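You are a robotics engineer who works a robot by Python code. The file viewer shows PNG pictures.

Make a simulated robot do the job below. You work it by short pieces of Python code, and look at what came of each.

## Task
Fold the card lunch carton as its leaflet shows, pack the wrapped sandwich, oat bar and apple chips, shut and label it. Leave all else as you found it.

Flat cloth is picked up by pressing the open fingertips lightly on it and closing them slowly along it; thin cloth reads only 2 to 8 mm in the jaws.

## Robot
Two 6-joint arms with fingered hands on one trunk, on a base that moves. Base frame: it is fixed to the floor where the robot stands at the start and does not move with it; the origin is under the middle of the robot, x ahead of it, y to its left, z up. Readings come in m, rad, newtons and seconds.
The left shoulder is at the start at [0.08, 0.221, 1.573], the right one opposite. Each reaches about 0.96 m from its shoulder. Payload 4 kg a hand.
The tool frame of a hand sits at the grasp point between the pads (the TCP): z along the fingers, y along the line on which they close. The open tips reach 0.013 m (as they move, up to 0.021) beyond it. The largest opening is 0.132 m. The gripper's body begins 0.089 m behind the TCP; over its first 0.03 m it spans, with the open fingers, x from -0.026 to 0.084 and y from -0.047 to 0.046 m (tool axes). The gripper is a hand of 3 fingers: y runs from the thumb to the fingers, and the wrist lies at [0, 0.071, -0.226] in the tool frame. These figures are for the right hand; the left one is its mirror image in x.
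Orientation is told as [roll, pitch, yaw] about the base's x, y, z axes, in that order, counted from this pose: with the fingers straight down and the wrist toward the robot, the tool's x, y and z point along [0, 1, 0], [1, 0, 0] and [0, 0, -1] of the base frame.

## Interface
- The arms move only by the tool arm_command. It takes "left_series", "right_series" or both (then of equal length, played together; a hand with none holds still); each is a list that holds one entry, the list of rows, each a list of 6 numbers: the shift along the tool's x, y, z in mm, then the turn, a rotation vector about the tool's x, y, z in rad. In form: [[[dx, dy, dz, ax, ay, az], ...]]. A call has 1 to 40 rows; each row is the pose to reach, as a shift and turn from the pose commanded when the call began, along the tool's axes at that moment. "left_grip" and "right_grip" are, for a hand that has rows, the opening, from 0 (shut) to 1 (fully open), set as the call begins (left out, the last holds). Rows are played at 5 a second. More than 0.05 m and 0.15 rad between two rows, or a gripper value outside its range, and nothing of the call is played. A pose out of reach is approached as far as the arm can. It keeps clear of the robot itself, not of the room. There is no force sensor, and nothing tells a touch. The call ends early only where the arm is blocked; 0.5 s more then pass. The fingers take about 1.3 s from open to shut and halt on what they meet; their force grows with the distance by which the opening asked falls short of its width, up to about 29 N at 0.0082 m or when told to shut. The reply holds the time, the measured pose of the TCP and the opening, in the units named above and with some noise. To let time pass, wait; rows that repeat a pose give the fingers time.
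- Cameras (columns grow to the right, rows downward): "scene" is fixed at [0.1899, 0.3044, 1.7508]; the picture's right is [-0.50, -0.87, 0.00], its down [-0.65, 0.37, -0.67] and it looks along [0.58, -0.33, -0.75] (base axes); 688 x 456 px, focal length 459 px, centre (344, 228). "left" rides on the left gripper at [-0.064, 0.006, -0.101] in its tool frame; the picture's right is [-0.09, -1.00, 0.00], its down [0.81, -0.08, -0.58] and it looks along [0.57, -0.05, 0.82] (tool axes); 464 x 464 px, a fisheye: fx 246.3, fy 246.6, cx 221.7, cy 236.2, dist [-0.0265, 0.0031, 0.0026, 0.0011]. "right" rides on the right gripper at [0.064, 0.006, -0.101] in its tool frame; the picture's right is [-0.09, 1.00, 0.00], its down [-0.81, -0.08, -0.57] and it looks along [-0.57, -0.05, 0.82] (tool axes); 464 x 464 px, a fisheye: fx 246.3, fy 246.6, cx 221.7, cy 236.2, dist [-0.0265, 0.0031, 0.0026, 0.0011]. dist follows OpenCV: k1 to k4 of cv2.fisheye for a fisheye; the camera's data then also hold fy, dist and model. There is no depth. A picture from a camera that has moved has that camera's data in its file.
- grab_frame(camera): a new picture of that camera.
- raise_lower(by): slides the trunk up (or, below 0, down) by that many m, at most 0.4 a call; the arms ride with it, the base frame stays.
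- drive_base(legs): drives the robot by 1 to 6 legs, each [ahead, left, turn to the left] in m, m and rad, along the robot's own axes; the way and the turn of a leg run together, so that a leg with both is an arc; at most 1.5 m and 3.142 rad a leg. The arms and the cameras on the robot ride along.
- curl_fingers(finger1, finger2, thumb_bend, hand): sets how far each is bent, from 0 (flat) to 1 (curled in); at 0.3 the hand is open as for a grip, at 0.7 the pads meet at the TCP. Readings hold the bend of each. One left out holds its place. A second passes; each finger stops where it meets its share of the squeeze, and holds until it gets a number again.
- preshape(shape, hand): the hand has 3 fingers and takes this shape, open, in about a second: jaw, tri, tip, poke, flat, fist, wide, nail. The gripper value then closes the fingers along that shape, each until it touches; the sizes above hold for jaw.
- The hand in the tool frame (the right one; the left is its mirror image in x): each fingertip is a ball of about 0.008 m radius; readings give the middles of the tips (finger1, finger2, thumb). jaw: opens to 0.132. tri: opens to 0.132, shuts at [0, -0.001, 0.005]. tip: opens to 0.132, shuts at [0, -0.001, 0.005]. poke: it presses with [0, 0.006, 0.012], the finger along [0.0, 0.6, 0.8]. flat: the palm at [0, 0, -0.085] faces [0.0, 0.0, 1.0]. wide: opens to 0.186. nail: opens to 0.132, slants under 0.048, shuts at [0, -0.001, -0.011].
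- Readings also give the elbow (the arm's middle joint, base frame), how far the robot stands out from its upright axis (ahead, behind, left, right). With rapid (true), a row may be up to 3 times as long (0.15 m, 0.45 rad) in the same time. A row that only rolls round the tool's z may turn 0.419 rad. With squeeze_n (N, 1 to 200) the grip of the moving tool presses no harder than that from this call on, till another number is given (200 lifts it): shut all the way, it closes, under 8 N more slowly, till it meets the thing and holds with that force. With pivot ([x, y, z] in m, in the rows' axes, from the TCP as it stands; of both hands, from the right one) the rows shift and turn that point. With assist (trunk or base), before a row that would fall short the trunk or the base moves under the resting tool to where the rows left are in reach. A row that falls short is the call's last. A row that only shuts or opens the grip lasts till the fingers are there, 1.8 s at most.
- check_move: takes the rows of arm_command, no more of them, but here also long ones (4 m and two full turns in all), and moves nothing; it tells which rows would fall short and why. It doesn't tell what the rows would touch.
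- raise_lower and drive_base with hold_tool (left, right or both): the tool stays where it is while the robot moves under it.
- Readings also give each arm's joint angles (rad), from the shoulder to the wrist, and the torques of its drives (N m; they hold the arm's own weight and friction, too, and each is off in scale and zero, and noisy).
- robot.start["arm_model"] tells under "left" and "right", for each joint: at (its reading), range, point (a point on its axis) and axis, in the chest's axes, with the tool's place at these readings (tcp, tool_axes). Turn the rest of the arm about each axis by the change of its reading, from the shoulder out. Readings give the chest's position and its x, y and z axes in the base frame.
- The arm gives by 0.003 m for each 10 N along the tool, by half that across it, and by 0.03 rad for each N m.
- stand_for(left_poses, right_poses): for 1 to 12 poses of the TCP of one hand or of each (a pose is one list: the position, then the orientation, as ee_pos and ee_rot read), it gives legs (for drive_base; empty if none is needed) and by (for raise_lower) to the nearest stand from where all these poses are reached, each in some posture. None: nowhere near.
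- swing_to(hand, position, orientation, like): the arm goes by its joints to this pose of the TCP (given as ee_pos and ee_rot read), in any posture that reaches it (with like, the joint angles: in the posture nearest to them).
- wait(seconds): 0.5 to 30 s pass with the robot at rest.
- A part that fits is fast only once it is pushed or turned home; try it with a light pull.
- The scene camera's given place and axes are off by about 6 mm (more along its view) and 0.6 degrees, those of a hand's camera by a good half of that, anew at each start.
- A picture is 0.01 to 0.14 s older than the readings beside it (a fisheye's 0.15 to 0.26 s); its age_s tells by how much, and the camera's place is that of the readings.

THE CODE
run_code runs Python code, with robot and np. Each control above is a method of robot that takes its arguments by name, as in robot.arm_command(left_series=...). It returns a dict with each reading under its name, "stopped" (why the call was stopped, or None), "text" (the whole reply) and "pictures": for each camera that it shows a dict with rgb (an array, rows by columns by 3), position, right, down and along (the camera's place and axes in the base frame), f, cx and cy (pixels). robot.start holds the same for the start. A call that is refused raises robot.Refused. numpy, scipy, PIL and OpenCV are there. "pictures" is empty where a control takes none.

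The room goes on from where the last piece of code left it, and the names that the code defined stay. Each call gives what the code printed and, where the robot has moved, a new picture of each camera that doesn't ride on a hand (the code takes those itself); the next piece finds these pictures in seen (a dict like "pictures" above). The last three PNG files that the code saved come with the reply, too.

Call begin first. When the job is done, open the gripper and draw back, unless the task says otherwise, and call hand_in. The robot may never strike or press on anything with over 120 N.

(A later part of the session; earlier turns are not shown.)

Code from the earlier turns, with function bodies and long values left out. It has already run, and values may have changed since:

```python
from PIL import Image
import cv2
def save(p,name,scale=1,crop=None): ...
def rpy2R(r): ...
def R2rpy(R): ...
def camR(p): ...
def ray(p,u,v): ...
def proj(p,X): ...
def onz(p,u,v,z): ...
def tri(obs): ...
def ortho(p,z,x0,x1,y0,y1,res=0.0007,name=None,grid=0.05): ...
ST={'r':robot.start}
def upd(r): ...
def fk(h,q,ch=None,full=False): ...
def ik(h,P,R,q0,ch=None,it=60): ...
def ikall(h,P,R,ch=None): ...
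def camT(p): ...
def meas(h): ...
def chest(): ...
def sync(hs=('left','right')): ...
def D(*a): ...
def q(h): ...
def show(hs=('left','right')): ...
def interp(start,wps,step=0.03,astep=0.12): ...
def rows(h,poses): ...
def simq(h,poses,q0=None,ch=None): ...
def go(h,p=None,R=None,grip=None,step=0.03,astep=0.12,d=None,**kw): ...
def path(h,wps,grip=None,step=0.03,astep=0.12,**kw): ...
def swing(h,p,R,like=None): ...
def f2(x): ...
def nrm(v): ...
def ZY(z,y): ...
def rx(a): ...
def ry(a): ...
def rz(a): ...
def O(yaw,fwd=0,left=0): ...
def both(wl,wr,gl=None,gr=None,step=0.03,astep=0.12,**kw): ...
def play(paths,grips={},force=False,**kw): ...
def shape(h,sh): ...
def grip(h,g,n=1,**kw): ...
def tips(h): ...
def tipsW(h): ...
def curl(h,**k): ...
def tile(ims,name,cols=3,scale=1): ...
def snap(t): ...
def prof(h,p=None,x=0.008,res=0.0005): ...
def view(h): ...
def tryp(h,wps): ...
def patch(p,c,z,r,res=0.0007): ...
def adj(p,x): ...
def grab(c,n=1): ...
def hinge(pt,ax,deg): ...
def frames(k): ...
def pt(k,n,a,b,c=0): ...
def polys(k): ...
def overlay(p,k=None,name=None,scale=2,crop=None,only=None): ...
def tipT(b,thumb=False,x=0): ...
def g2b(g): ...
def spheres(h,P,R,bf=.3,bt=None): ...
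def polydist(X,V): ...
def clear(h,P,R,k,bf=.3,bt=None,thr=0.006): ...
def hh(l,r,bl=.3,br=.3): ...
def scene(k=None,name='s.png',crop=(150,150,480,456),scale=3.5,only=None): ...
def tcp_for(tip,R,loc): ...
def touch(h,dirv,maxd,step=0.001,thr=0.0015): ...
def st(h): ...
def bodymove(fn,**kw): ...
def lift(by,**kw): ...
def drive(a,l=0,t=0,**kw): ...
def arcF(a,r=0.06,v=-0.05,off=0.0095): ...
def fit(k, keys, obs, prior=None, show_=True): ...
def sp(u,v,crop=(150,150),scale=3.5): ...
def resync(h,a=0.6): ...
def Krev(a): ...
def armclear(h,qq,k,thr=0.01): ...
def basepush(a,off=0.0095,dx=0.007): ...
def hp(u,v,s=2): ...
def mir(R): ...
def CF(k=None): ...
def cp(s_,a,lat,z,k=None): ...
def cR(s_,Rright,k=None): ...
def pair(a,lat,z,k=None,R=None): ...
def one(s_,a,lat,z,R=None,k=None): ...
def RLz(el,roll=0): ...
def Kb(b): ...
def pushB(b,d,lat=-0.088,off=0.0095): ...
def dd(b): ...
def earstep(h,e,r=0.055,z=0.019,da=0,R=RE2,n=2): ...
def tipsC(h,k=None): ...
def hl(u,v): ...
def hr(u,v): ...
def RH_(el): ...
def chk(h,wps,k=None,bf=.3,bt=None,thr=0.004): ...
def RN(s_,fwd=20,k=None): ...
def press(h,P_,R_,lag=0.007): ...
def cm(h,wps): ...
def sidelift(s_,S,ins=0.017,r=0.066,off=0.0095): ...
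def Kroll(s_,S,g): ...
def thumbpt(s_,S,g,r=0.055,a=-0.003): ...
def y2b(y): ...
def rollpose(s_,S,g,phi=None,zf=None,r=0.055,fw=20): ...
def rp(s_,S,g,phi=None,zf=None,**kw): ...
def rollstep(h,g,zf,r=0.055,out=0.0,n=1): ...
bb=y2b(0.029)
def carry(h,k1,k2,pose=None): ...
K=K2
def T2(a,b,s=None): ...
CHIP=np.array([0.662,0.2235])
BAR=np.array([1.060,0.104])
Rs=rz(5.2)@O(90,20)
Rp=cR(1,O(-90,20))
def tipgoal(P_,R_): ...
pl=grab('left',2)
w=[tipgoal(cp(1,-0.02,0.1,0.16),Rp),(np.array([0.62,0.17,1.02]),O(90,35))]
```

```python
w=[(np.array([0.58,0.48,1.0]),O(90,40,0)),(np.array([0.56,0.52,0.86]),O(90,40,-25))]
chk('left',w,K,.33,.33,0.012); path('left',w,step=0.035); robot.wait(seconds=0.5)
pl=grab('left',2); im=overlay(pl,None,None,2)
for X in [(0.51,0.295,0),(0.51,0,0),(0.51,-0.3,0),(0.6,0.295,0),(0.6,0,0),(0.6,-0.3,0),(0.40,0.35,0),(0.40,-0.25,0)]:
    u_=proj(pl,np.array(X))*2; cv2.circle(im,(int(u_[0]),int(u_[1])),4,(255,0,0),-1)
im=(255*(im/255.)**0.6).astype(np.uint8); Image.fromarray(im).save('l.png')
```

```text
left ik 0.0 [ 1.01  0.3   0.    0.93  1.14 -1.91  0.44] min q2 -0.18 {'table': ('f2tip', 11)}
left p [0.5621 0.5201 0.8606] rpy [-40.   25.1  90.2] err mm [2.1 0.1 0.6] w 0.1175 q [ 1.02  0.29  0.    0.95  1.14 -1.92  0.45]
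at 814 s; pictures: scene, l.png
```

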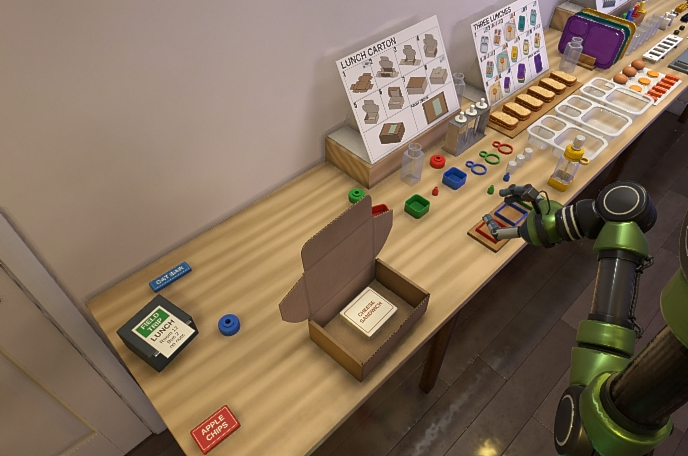

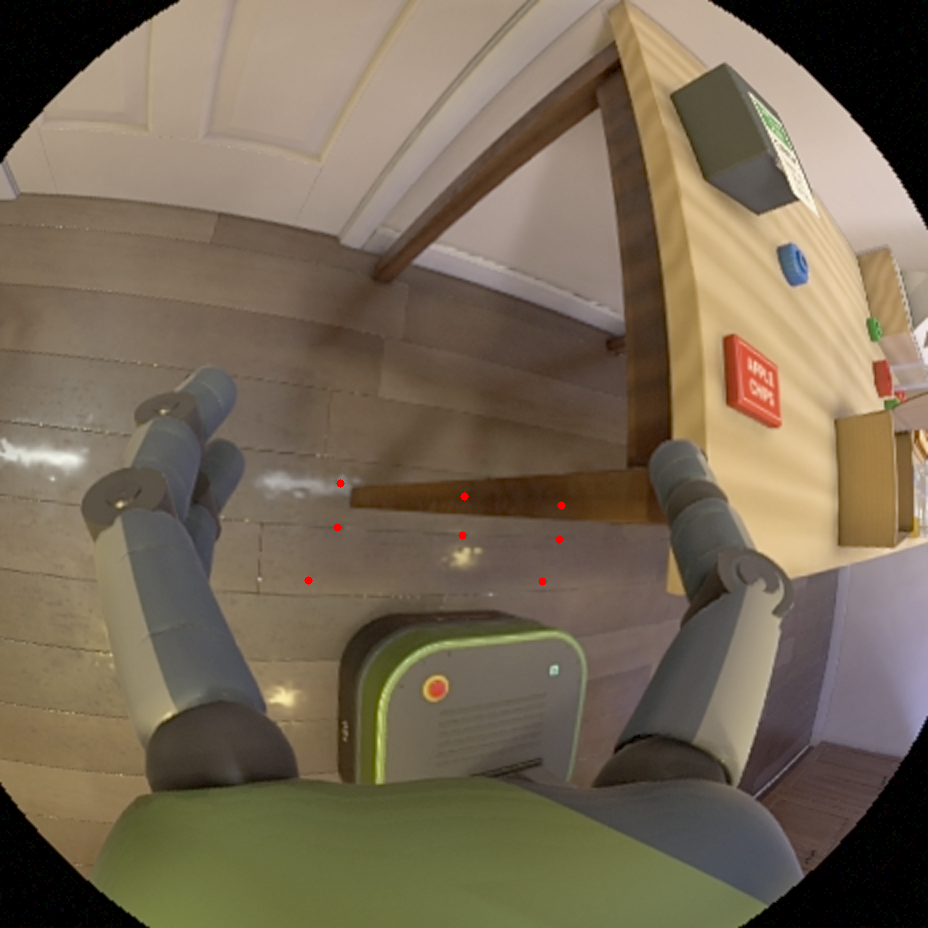

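```python
w=[(np.array([0.58,0.48,1.02]),O(90,40,0)),(np.array([0.64,0.25,1.18]),O(90,45))]
chk('left',w,K,.33,.33,0.012); path('left',w,step=0.035)
w=[(np.array([0.50,-0.42,1.28]),O(-90,75,-25))]
chk('right',w,K,bb,bb); path('right',w,step=0.035)
drive(0.0,-0.11); drive(0.16,0.0)
lift(-0.18)
print(meas('left')[0],meas('right')[0],ST['r']['stands out'],ST['r']['left_elbow'],ST['r']['right_elbow'])
```

```text
left ik 0.0 [ 0.16  0.03  0.    2.37  0.81 -1.69  1.52] min q2 -0.05 {}
left p [0.6415 0.2494 1.1793] rpy [-44.9   0.1  90. ] err mm [ 1.5 -0.6 -0.7] w 0.1175 q [ 0.16  0.03  0.    2.38  0.82 -1.69  1.52]
right ik 0.0288 [ 1.23  0.08  0.    2.41  1.45 -2.01  0.63] min q2 -0.14 {}
IK fail right 0.0288 [ 1.23  0.08  0.    2.41  1.45 -2.01  0.63]
Traceback (most recent call last):
  File "code128", line 4, in <module>
    chk('right',w,K,bb,bb); path('right',w,step=0.035)
                            ~~~~^^^^^^^^^^^^^^^^^^^^^^
  File "code7", line 59, in path
    return play({h:interp(CMD[h],wps,step,astep)},{h:grip},**kw)
  File "code15", line 6, in play
    print('IK fail',h,round(e,4),Q[-1].round(2)); raise RuntimeError('ik')
                                                  ^^^^^^^^^^^^^^^^^^^^^^^^
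RuntimeError: ik
at 818 s; pictures: scene
```

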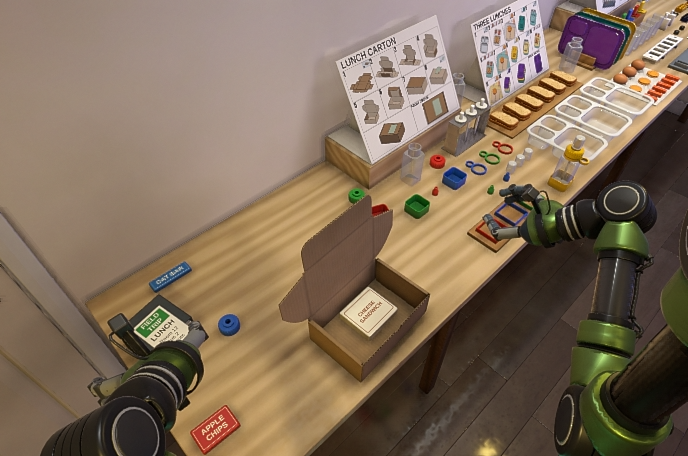

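```python
def qpath(h,qt,n=10):
    q0=q(h); return [fk(h,q0+(np.array(qt)-q0)*s)[:2] for s in np.linspace(0,1,n+1)[1:]]
w=qpath('right',[1.0,-0.1,0,2.3,0.98,-1.25,0.3]); print(np.array([x[0] for x in w]).round(3)); chk('right',w,K,bb,bb)
```

```text
[[ 0.521 -0.431  1.115]
 [ 0.529 -0.442  1.13 ]
 [ 0.536 -0.452  1.145]
 [ 0.543 -0.463  1.161]
 [ 0.548 -0.473  1.178]
 [ 0.552 -0.482  1.195]
 [ 0.555 -0.49   1.213]
 [ 0.557 -0.499  1.232]
 [ 0.558 -0.506  1.25 ]
 [ 0.558 -0.513  1.269]]
right ik 0.0002 [ 1.   -0.1   0.    2.3   0.98 -1.25  0.3 ] min q2 -0.16 {}
at 818 s; pictures: none, as the robot has not moved
```

```python
path('right',w,step=0.035)
drive(0.0,-0.11); drive(0.16,0.0)
lift(-0.18)
print(meas('left')[0],meas('right')[0],ST['r']['stands out'],ST['r']['left_elbow'],ST['r']['right_elbow'])
```

```text
right p [ 0.5532 -0.5112  1.27  ] rpy [  97.7  -31.  -131.3] err mm [-5.1  1.7  1. ] w 0.0425 q [ 1.03 -0.12  0.    2.32  1.   -1.27  0.3 ]
chest [ 0.1015 -0.0657  1.4845] heading [0.1096, -0.0338, 0.24]
chest [ 0.2601 -0.0609  1.4847] heading [0.2675, 0.0009, 0.234]
chest [ 0.2618 -0.0621  1.3057] heading [0.2675, 0.0009, 0.234]
[0.8017 0.1381 0.9999] [ 0.7138 -0.6223  1.0901] [0.566, 0.29, 0.327, 0.604] [0.3354, 0.254, 0.935] [0.3904, -0.1881, 0.9313]
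at 827 s; pictures: scene
```

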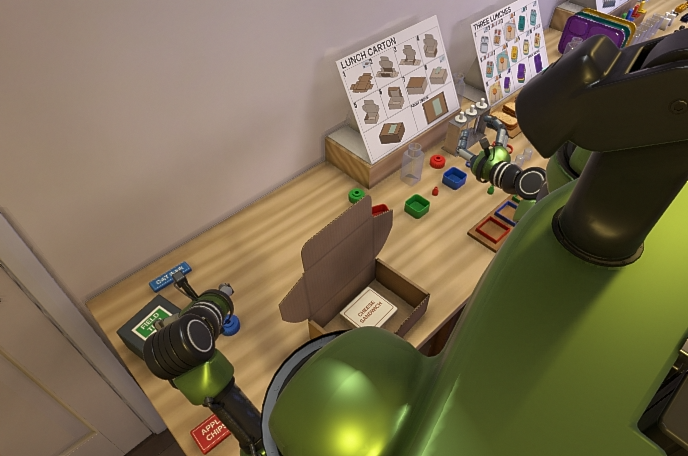

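```python
Rb=O(90,18); Pb=tcp_for([*BAR,0.8125],Rb,np.array([0,0,0.005]))
w=[(np.array([0.93,0.11,1.0]),O(90,30)),(Pb+np.array([-0.015,0,0.12]),Rb),(Pb+np.array([-0.008,0,0.06]),Rb)]
chk('left',w+[(Pb,Rb)],K); 
path('left',w,grip=1.0,step=0.025); resync('left',0.7); robot.wait(seconds=0.5)
pl=grab('left',2); overlay(pl,None,'l.png',2)
ortho(pl,0.816,0.95,1.15,0.0,0.22,0.0003,'o.png'); print(tipsW('left'))
S_,N_=spheres('left',Pb,Rb,.3,.3); print('max u',(S_[:,0]+S_[:,3]).max(),'min u below 0.885',(S_[:,0]-S_[:,3])[S_[:,2]-S_[:,3]<0.885].min())
```

```text
left ik 0.0 [ 0.02  0.89  0.    0.59  0.74 -1.28  1.28] min q2 0.08 {'table': ('f2tip', 0)}
left p [1.0516 0.105  0.8741] rpy [-17.9   0.   89.7] err mm [ 1.2  1.  -3.2] w 0.1311 q [ 0.02  0.81  0.    0.92  0.71 -1.47  1.45]
[[1.0648 0.1784 0.8728]
 [1.0425 0.1787 0.8659]
 [1.0517 0.0298 0.8707]]
max u 1.1100619397380764 min u below 0.885 1.0102757923107129
at 831 s; pictures: scene, l.png, o.png
```

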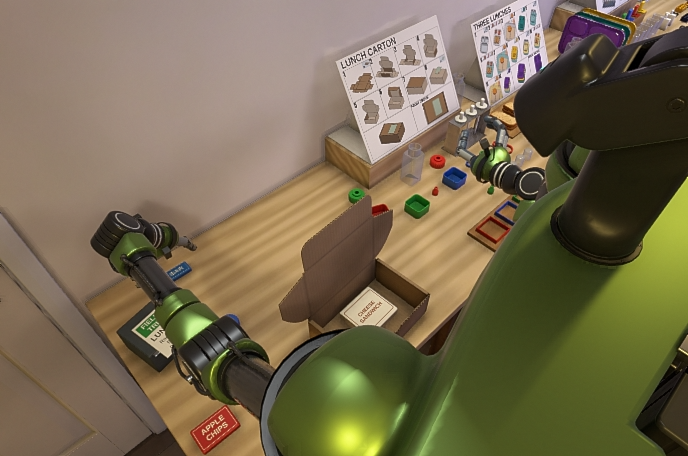

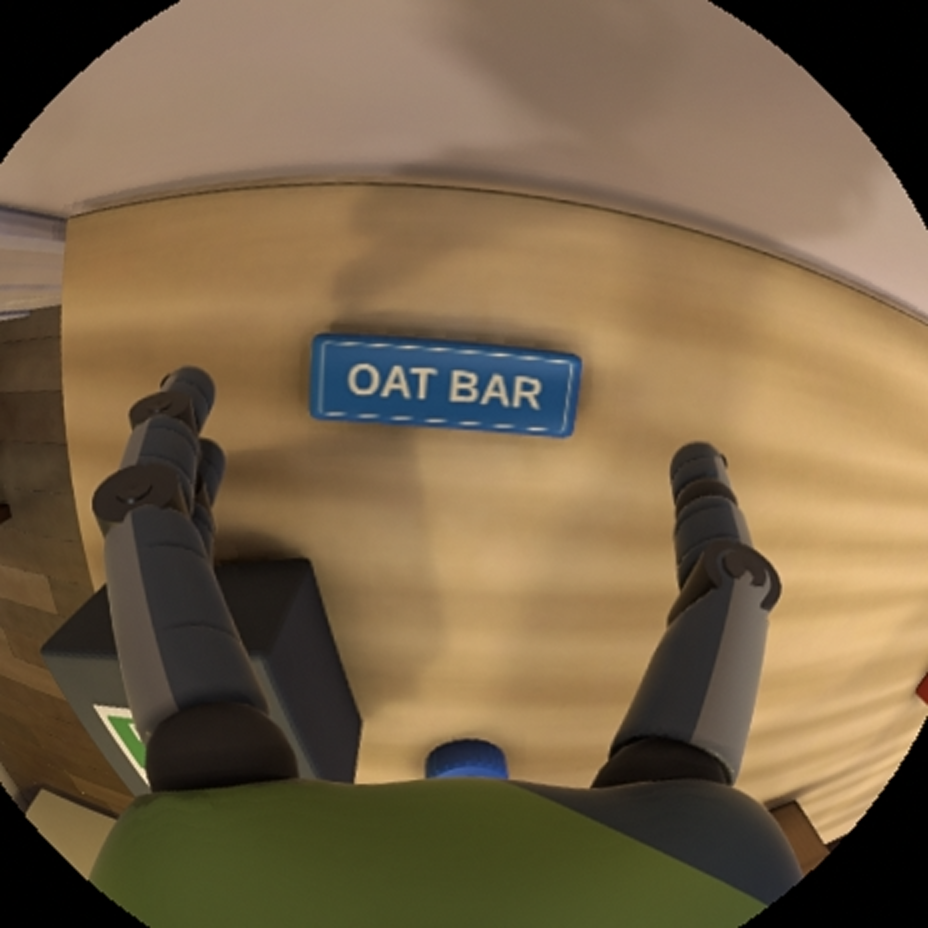

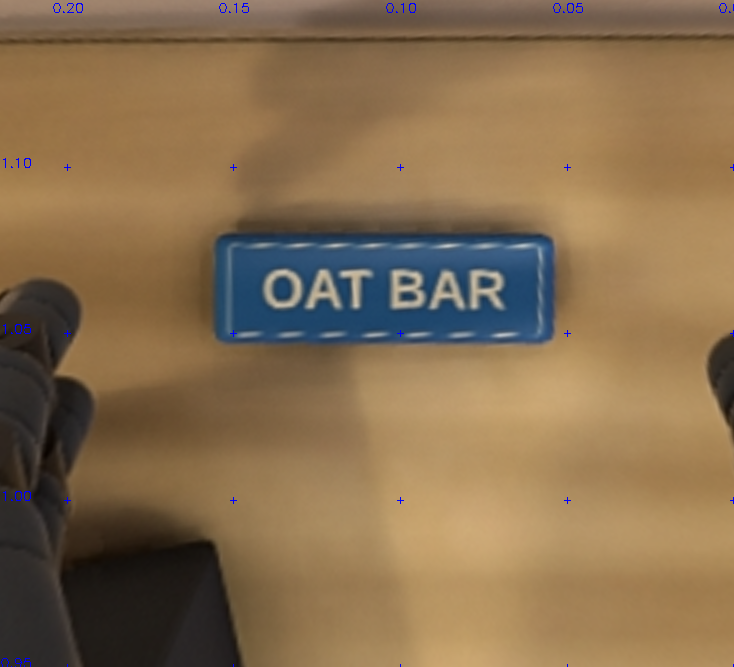

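```python
BAR=np.array([1.0635,0.1048]); Rb=O(90,16); Pb=tcp_for([*BAR,0.8120],Rb,np.array([0,0,0.005]))
chk('left',[(Pb,Rb)],K)
go('left',Pb+np.array([0,0,0.012]),Rb,step=0.012,quiet=True); resync('left',0.8)
go('left',Pb,Rb,step=0.004); print(tipsW('left'))
grip('left',0.0,5,squeeze_n=7); print(ST['r']['left_grip_width'],tipsW('left'))
go('left',d=[-0.003,0,0.03],step=0.008); print(ST['r']['left_grip_width'])
pl=grab('left',2); overlay(pl,None,'l.png',2)
```

```text
left ik 0.0001 [ 0.02  0.97  0.    0.44  0.75 -1.26  1.26] min q2 0.84 {'table': ('f2tip', 0)}
left p [1.0625 0.1036 0.8168] rpy [-15.8   0.1  90. ] err mm [ 0.3 -1.2 -0. ] w 0.1311 q [ 0.02  0.93  0.    0.53  0.74 -1.29  1.3 ]
[[1.0751 0.1771 0.8149]
 [1.0526 0.1772 0.8089]
 [1.0629 0.0284 0.8135]]
0.1013 [[1.0753 0.1634 0.815 ]
 [1.0522 0.1629 0.8081]
 [1.0627 0.0459 0.8129]]
left p [1.0592 0.1039 0.8457] rpy [-15.9   0.1  90. ] err mm [ 0.  -0.9 -1.1] w 0.1014 q [ 0.02  0.88  0.    0.72  0.72 -1.39  1.39]
0.1014
at 837 s; pictures: scene, l.png
```

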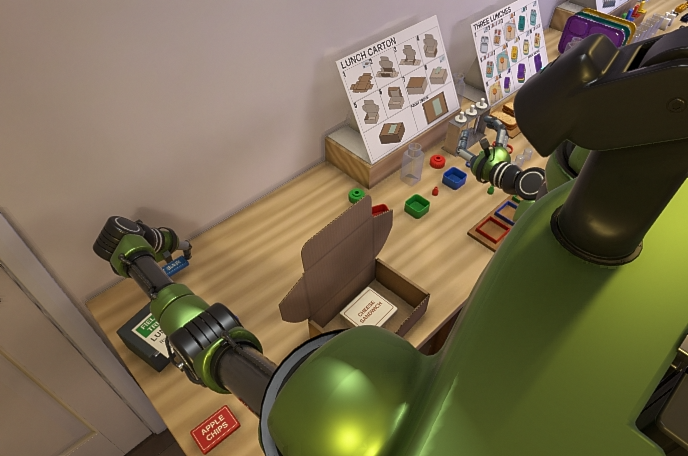

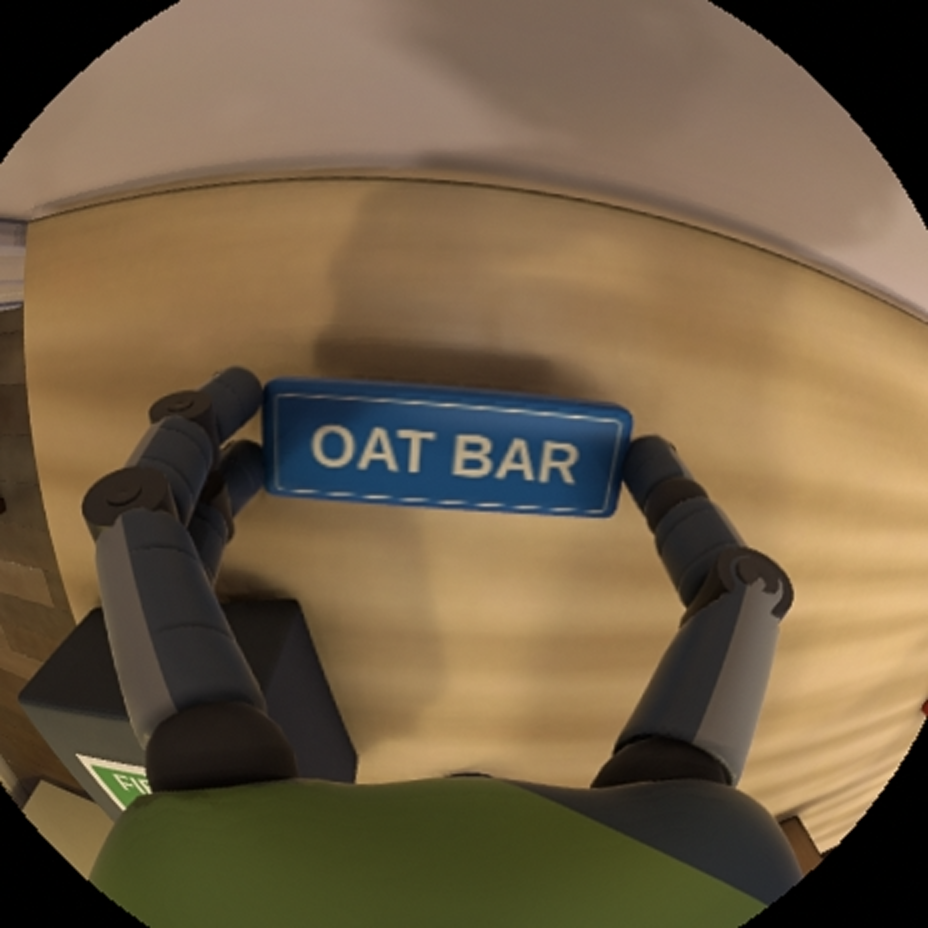

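```python
go('left',d=[-0.02,0,0.09],step=0.015,quiet=True)
go('left',[0.93,0.09,0.95],step=0.02,quiet=True)
lift(0.18,hold_tool='left'); drive(-0.19,0.0)
print(meas('left')[0],ST['r']['left_grip_width'])
Rp=cR(1,O(-90,16))
w=[(np.array([0.64,0.10,0.95]),Rb),tipgoal(cp(1,-0.012,0.15,0.135),Rp),tipgoal(cp(1,-0.012,-0.018,0.125),Rp)]
chk('left',w,K,.39,.39,0.012)
path('left',w,step=0.02); resync('left',0.7)
pl=grab('left',2); overlay(pl,K,'l.png',2)
ortho(pl,0.829,0.52,0.72,-0.30,-0.04,0.0003,'o.png')
```

```text
chest [ 0.2636 -0.063   1.485 ] heading [0.2675, 0.0009, 0.234]
chest [ 0.0734 -0.0622  1.4839] heading [0.0823, -0.0428, 0.239]
[0.7399 0.0903 0.9518] 0.1013
left ik 0.0 [-0.63  0.27  0.    1.45  0.42 -1.1   2.09] min q2 0.04 {'dL': ('thp', 11)}
left p [ 0.6089 -0.1903  0.9334] rpy [-15.9   0.1  93.7] err mm [ 3.5 -2.9  2.1] w 0.1013 q [-0.63  0.27  0.    1.46  0.42 -1.11  2.09]
at 852 s; pictures: scene, l.png, o.png
```

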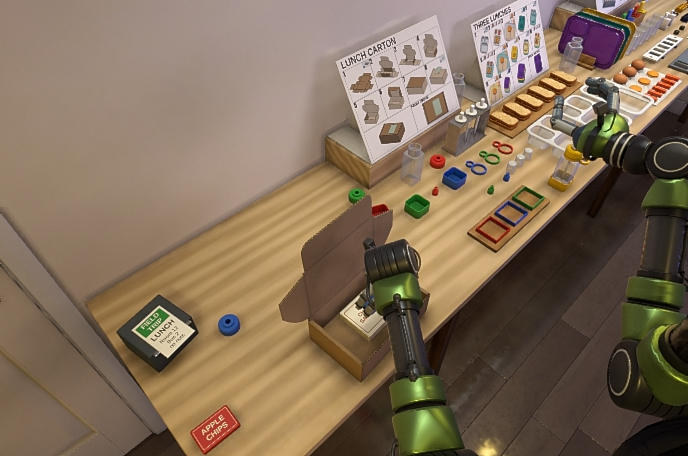

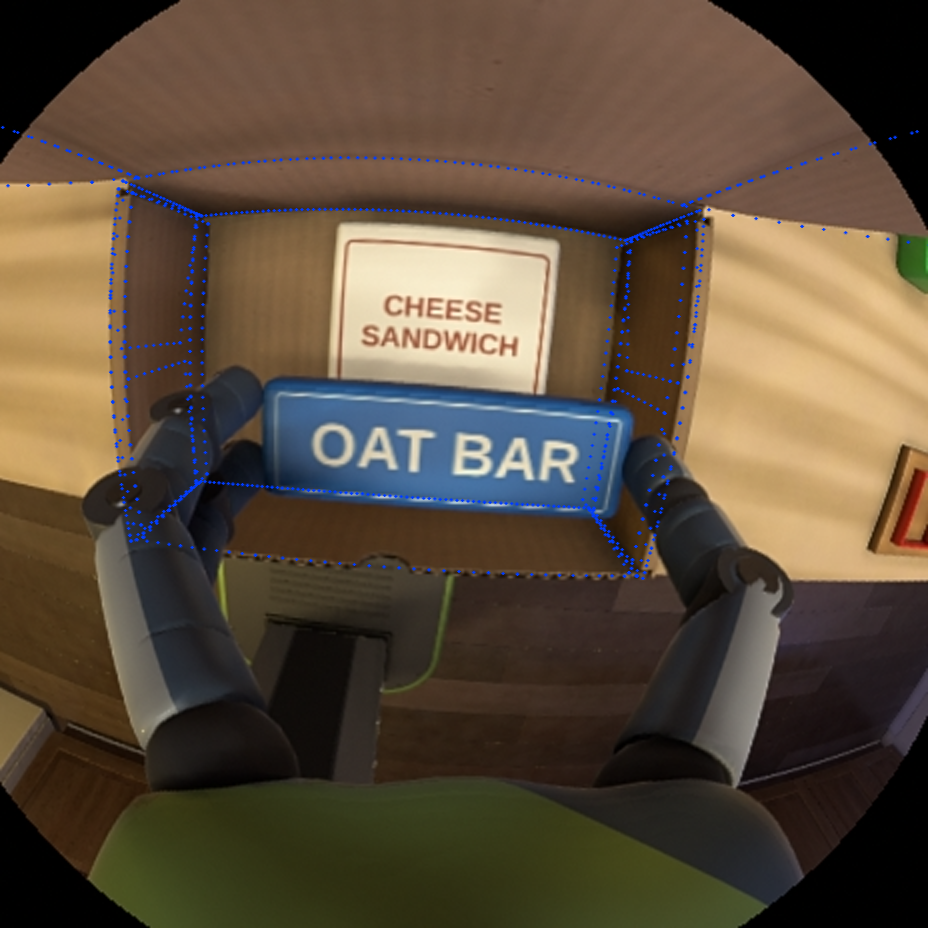

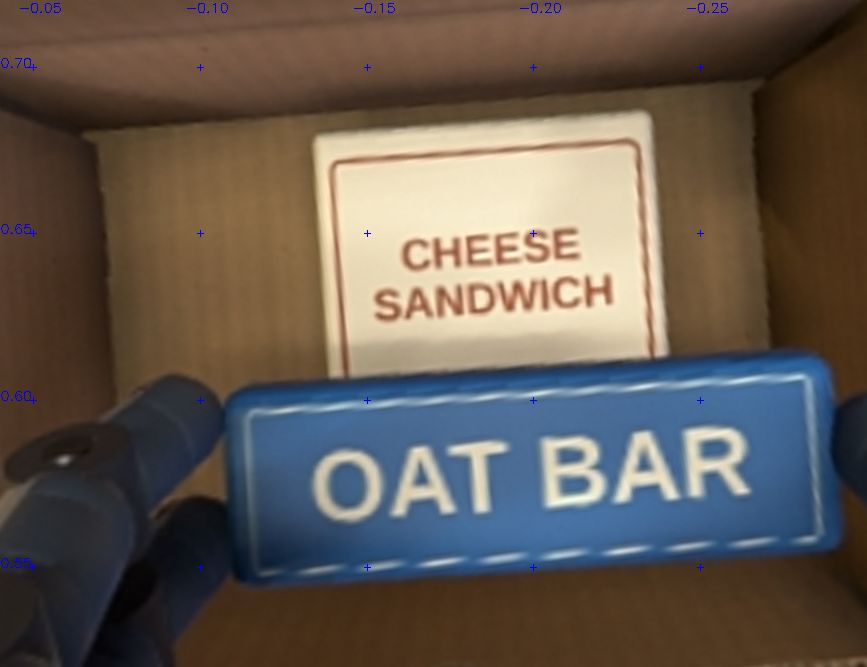

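```python
Rp=cR(1,O(-90,6))
w=[tipgoal(cp(1,-0.040,-0.012,0.12),Rp),tipgoal(cp(1,-0.045,-0.012,0.06),Rp),tipgoal(cp(1,-0.0455,-0.012,0.042),Rp)]
chk('left',w+[tipgoal(cp(1,-0.0445,-0.012,0.016),Rp)],K,.39,.39,0.008)
path('left',w,step=0.012); resync('left',0.7); robot.wait(seconds=0.5)
pl=grab('left',2); overlay(pl,K,'l.png',2); print(tipsC('left'))
ortho(pl,0.829,0.52,0.72,-0.30,-0.04,0.0003,'o.png')
```

```text
left ik 0.0002 [-0.61  0.31  0.    1.1   0.59 -0.95  1.97] min q2 0.28 {'F': ('f2p', 4), 'base': ('f2tip', 7), 'table': ('f2tip', 8)}
left p [ 0.5724 -0.1853  0.8472] rpy [-5.7 -0.3 94.3] err mm [ 0.  -1.6 -1.3] w 0.1013 q [-0.61  0.28  0.    1.22  0.55 -1.03  2.04]
[[-0.0336, 0.0461, 0.0414], [-0.0578, 0.0453, 0.039], [-0.0462, -0.0717, 0.0413]]
at 855 s; pictures: scene, l.png, o.png
```

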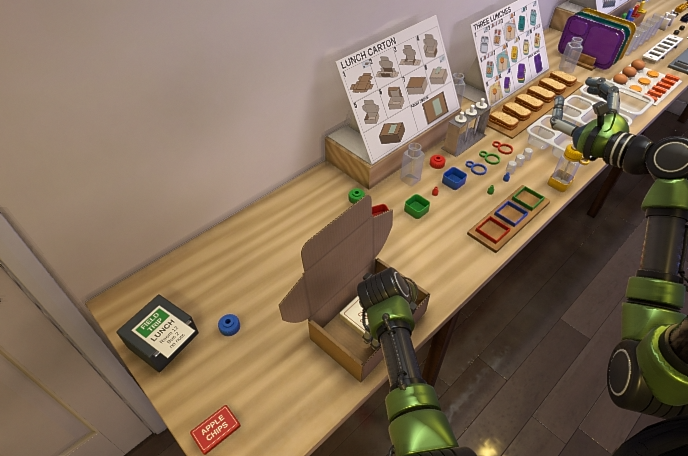

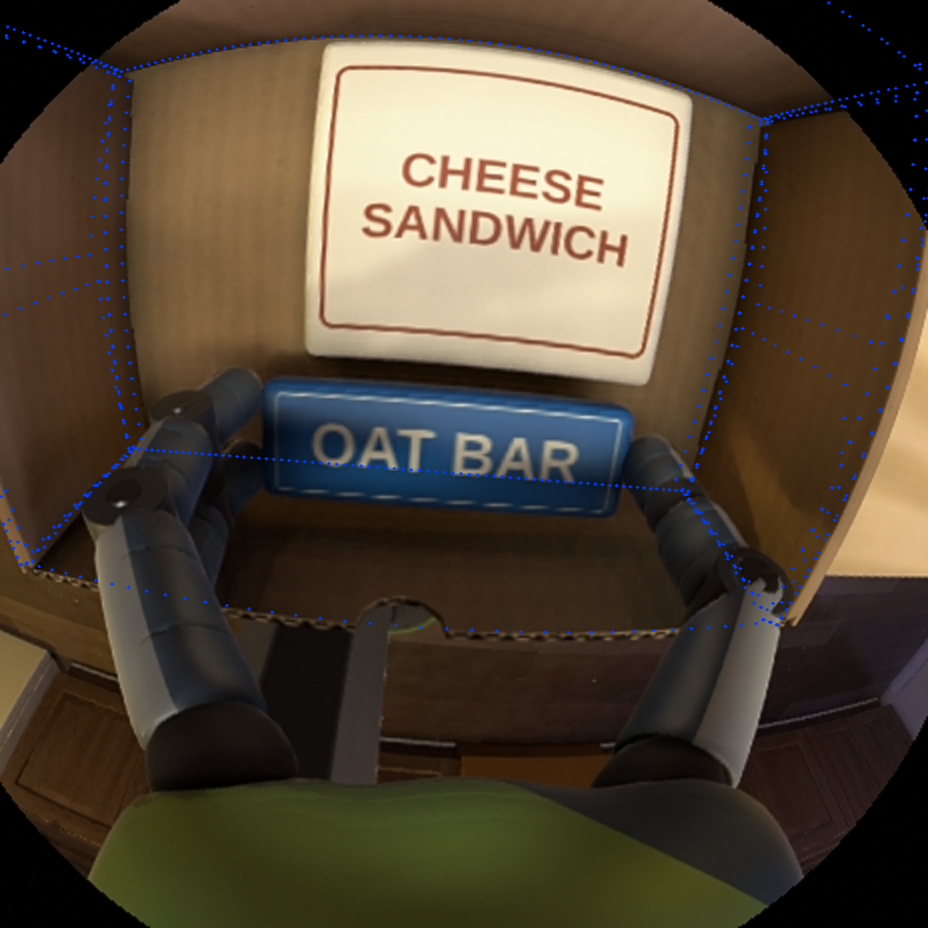

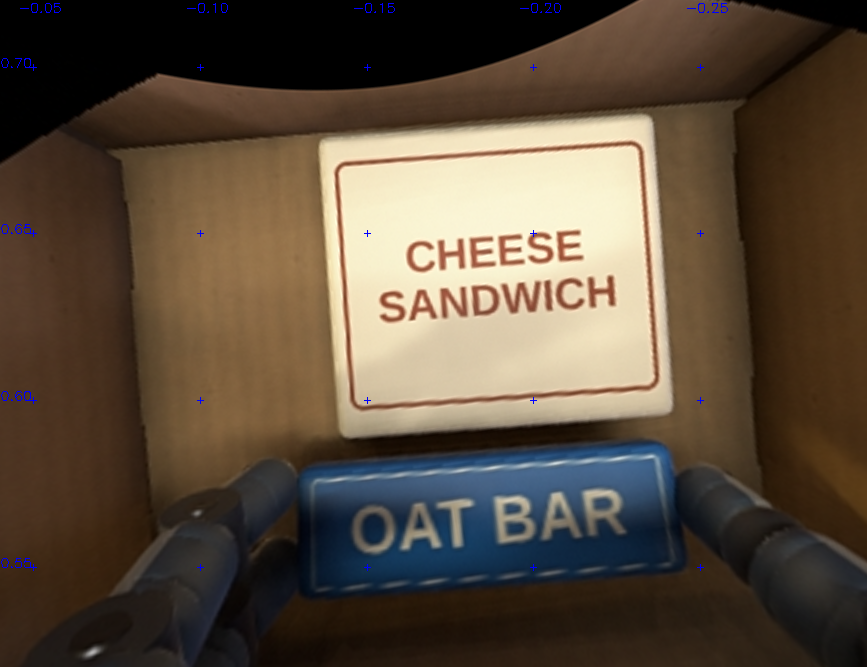

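```python
go('left',*tipgoal(cp(1,-0.0445,-0.012,0.0158),Rp),step=0.005); print(tipsC('left'))
grip('left',0.9,4,squeeze_n=200)
path('left',[tipgoal(cp(1,-0.042,-0.012,0.05),Rp),tipgoal(cp(1,-0.03,-0.012,0.13),cR(1,O(-90,16)))],step=0.015)
pl=grab('left',2); overlay(pl,K,'l.png',2)
Rc_=rz(-1)@O(90,4); Pc=tcp_for([*CHIP,0.8092],Rc_,np.array([0,0,0.005]))
w=[tipgoal(cp(1,-0.04,0.15,0.15),cR(1,O(-90,16))),(np.array([0.60,0.20,0.94]),O(90,16)),(Pc+np.array([0,0,0.05]),Rc_)]
chk('left',w+[(Pc,Rc_)],K,.33,.33,0.008)
path('left',w,step=0.03); resync('left',0.7); robot.wait(seconds=0.5)
pl=grab('left',2); overlay(pl,None,'l2.png',2)
ortho(pl,0.812,0.58,0.76,0.12,0.33,0.0003,'o.png')
```

```text
left p [ 0.5741 -0.1824  0.822 ] rpy [-6.1 -0.2 94.2] err mm [ 0.6  1.2 -0.3] w 0.1013 q [-0.61  0.3   0.    1.13  0.58 -0.96  1.98]
[[-0.0317, 0.0488, 0.0161], [-0.0559, 0.0481, 0.0135], [-0.0444, -0.0689, 0.0163]]
left p [ 0.5865 -0.1818  0.9366] rpy [-16.    0.1  94.1] err mm [-0.5  0.9  0.3] w 0.1196 q [-0.64  0.21  0.    1.56  0.4  -1.13  2.13]
left ik 0.0 [ 0.26  0.44  0.    0.87  0.69 -1.5   1.15] min q2 -0.03 {'table': ('f2tip', 0)}
left p [0.662  0.2247 0.8627] rpy [-4.1  0.2 89.1] err mm [ 0.3  1.2 -1.5] w 0.1196 q [ 0.27  0.38  0.    1.12  0.69 -1.65  1.26]
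at 865 s; pictures: scene, l.png, l2.png, o.png
```

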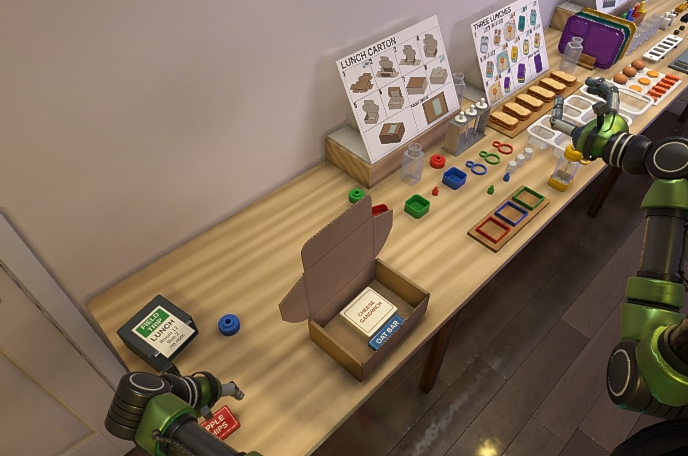

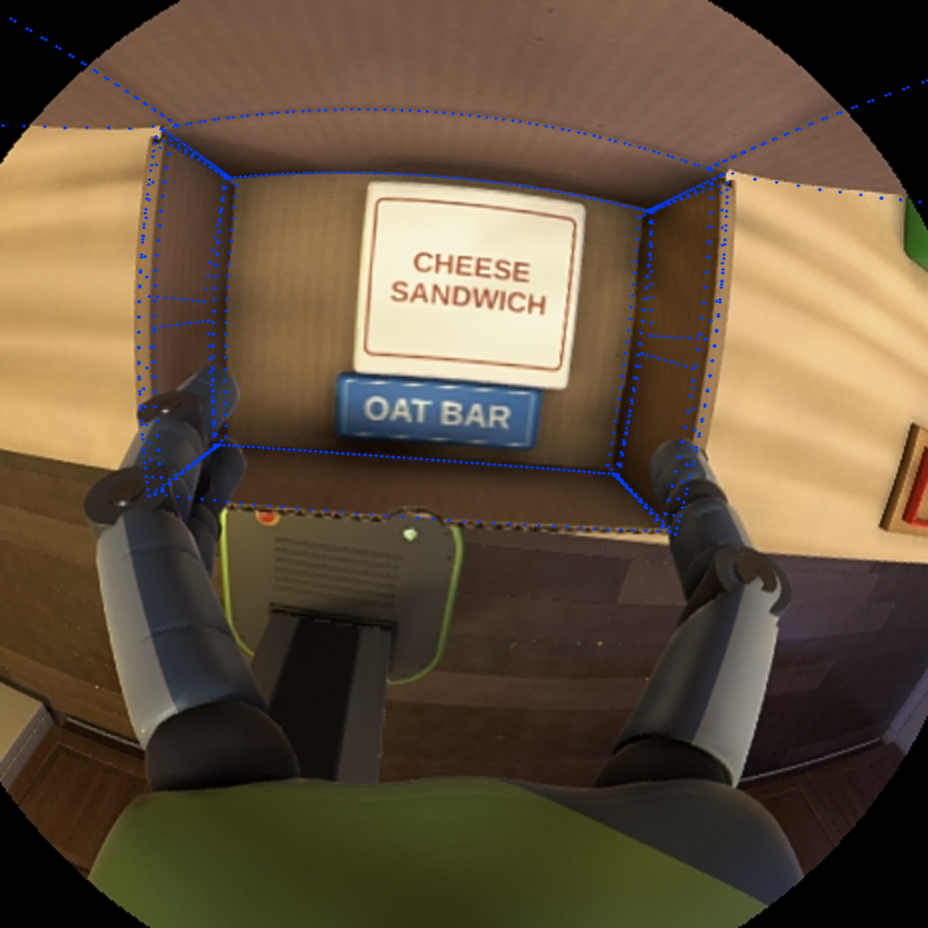

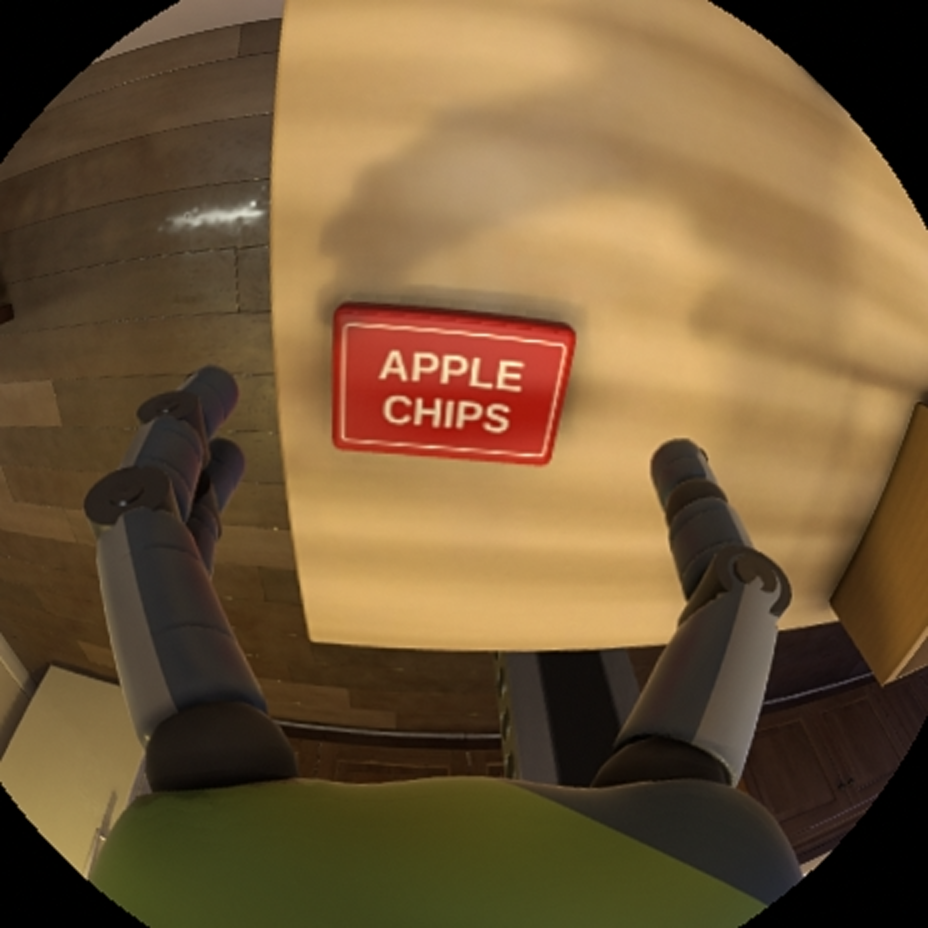

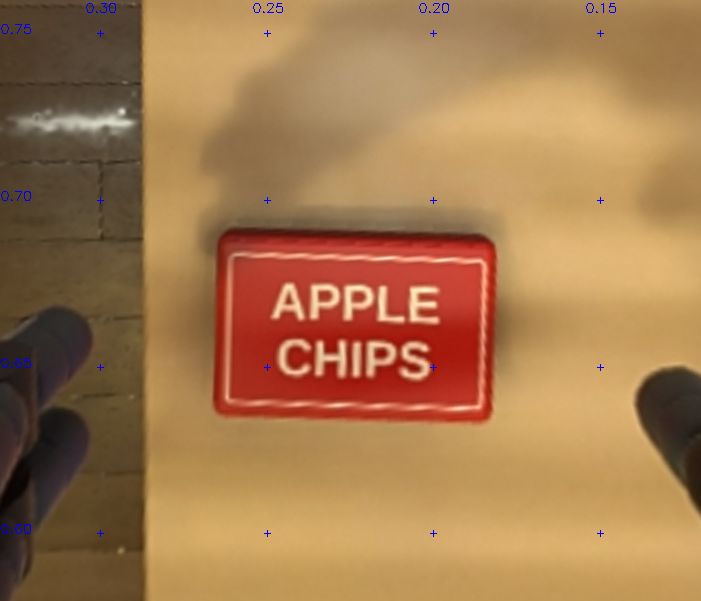

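```python
CHIP=np.array([0.661,0.2235]); Rc_=rz(-1.4)@O(90,7); Pc=tcp_for([*CHIP,0.8098],Rc_,np.array([0,0,0.005]))
go('left',Pc+np.array([0,0,0.012]),Rc_,grip=0.82,step=0.012,quiet=True); resync('left',0.8)
go('left',Pc,Rc_,step=0.004); print(tipsW('left'))
grip('left',0.0,5,squeeze_n=6); print(ST['r']['left_grip_width'],tipsW('left'))
go('left',d=[-0.003,0,0.03],step=0.008); print(ST['r']['left_grip_width'])
pl=grab('left',2); overlay(pl,None,'l.png',2)
for t_ in (7,10,14):
    Rp=cR(1,O(-90,t_)); print(t_,clear('left',*tipgoal(cp(1,0.004,-0.018,0.04),Rp),K,.45,.45,0.03))
```

```text
left p [0.659  0.2215 0.8139] rpy [-7.1  0.1 88.5] err mm [-1.4 -2.  -0.9] w 0.1069 q [ 0.27  0.38  0.    0.98  0.7  -1.5   1.12]
[[0.6736 0.2832 0.8105]
 [0.6488 0.2846 0.8085]
 [0.6582 0.1582 0.8098]]
0.0795 [[0.6724 0.271  0.8138]
 [0.6484 0.2719 0.8106]
 [0.6573 0.1732 0.813 ]]
left p [0.6564 0.2217 0.8451] rpy [-7.1  0.1 88.5] err mm [-1.  -1.8  0.3] w 0.0787 q [ 0.27  0.34  0.    1.13  0.7  -1.59  1.19]
0.0787
7 {'L': ('cam', 5), 'aR': ('thp', 24), 'bR': ('thp', 24)}
10 {'L': ('cam', 11), 'aR': ('thp', 24), 'bR': ('thp', 24)}
14 {'base': ('f2tip', 29), 'L': ('cam', 20), 'aR': ('thp', 24), 'bR': ('thp', 24), 'table': ('f2tip', 30)}
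at 873 s; pictures: scene, l.png
```

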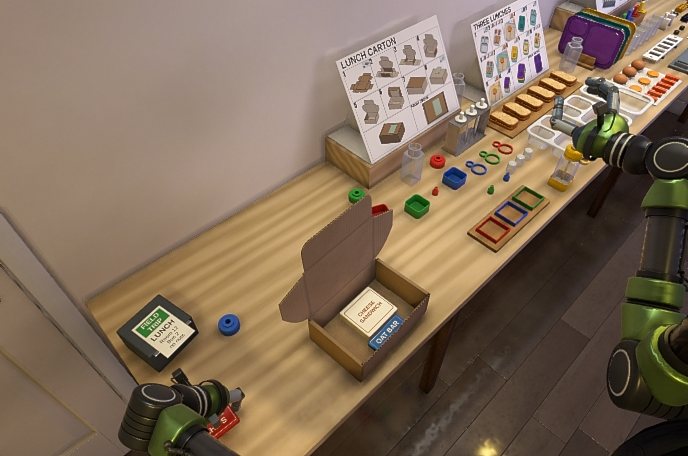

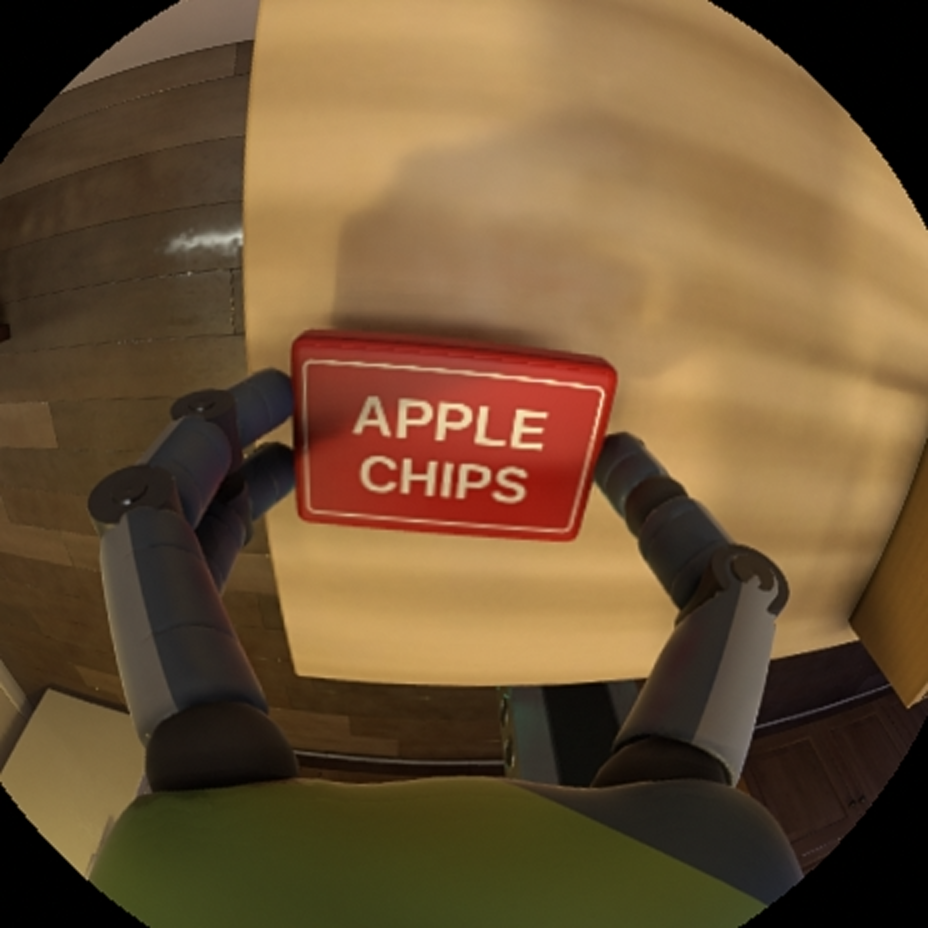

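```python
for i in range(3):
    r_=upd(robot.wait(seconds=1.5)); print(ST['r']['left_grip_width'],ST['r']['left_fingertips'])
pl2=grab('left',2); overlay(pl2,None,'l.png',2)
```

```text
0.0787 [[-0.0119, 0.0492, 0.005], [0.0121, 0.0505, 0.0051], [0.0002, -0.0479, 0.0035]]
0.0787 [[-0.0119, 0.0492, 0.005], [0.0121, 0.0505, 0.0051], [0.0002, -0.0479, 0.0035]]
0.0787 [[-0.0119, 0.0492, 0.005], [0.0121, 0.0505, 0.0051], [0.0002, -0.0479, 0.0035]]
at 877 s; pictures: scene, l.png
```

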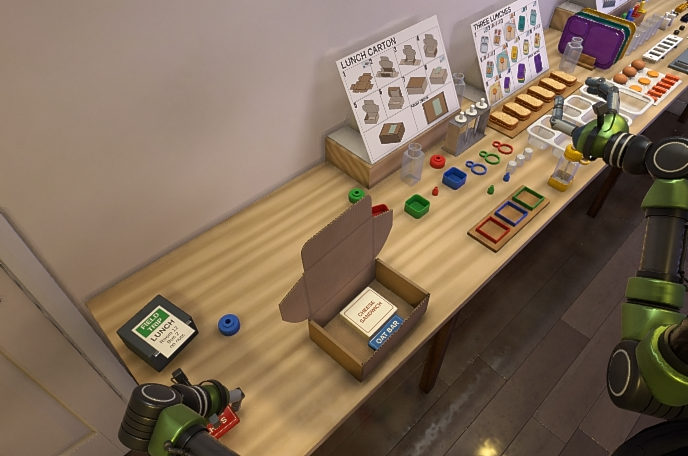

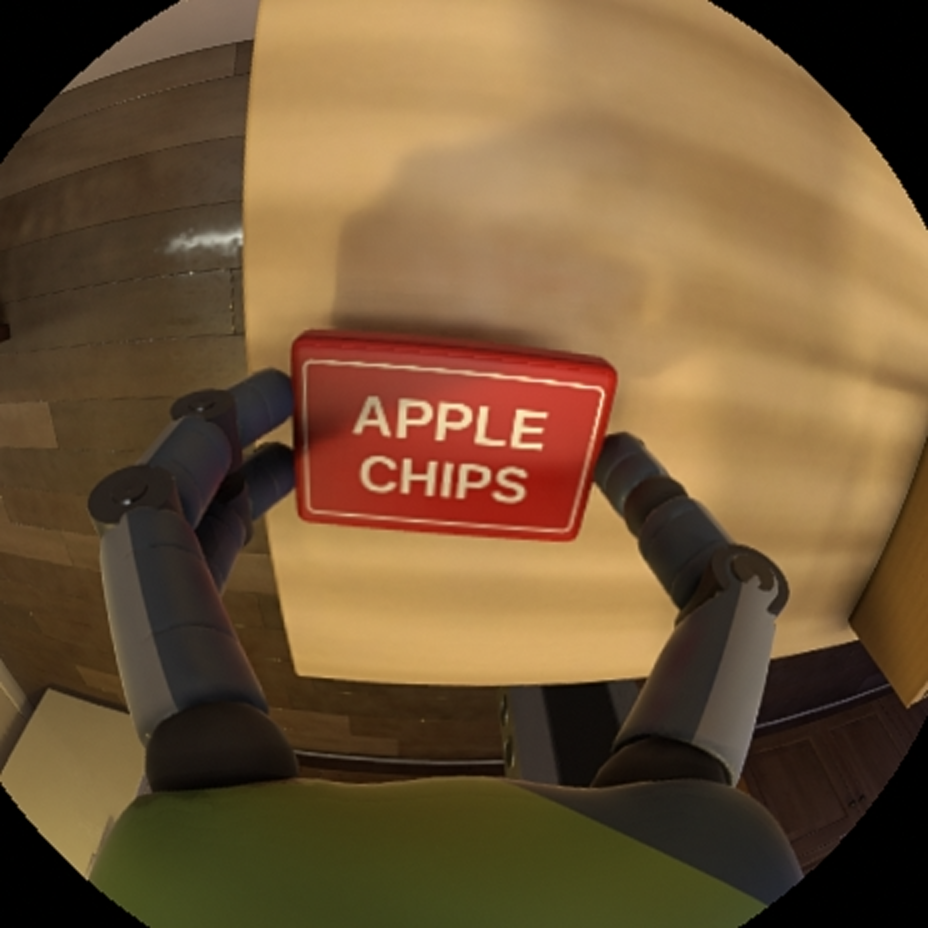

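```python
Rp=cR(1,O(-90,12))
w=[(np.array([0.62,0.12,0.86]),Rc_),tipgoal(cp(1,-0.015,0.21,0.115),Rp),tipgoal(cp(1,-0.008,-0.018,0.115),Rp),tipgoal(cp(1,0.006,-0.018,0.06),Rp)]
chk('left',w,K,.45,.45,0.012)
path('left',w,step=0.015); resync('left',0.8); print(ST['r']['left_grip_width'])
go('left',*tipgoal(cp(1,0.007,-0.018,0.042),Rp),step=0.004); print(tipsC('left'))
grip('left',0.76,4,squeeze_n=200)
path('left',[tipgoal(cp(1,0.0,-0.016,0.07),Rp),tipgoal(cp(1,-0.03,-0.012,0.15),cR(1,O(-90,22)))],step=0.015)
pl=grab('left',2); overlay(pl,K,'l.png',2)
```

```text
left ik 0.0002 [-0.59  0.36  0.    1.14  0.53 -0.97  1.96] min q2 0.03 {}
left p [ 0.6234 -0.1876  0.8655] rpy [-12.   -0.1  94.3] err mm [-0.3 -1.4 -0.9] w 0.0786 q [-0.59  0.35  0.    1.16  0.52 -0.97  1.98]
0.0786
left p [ 0.627  -0.1859  0.8486] rpy [-11.9  -0.2  93.7] err mm [2.3 0.1 0.2] w 0.0786 q [-0.59  0.37  0.    1.09  0.55 -0.93  1.93]
[[0.0211, 0.0311, 0.0448], [-0.0023, 0.0325, 0.0398], [0.0085, -0.066, 0.0435]]
left p [ 0.586  -0.1821  0.9562] rpy [-21.7  -0.2  93.7] err mm [-0.5  0.5  0.1] w 0.0988 q [-0.68  0.17  0.    1.65  0.32 -1.1   2.13]
at 891 s; pictures: scene, l.png
```

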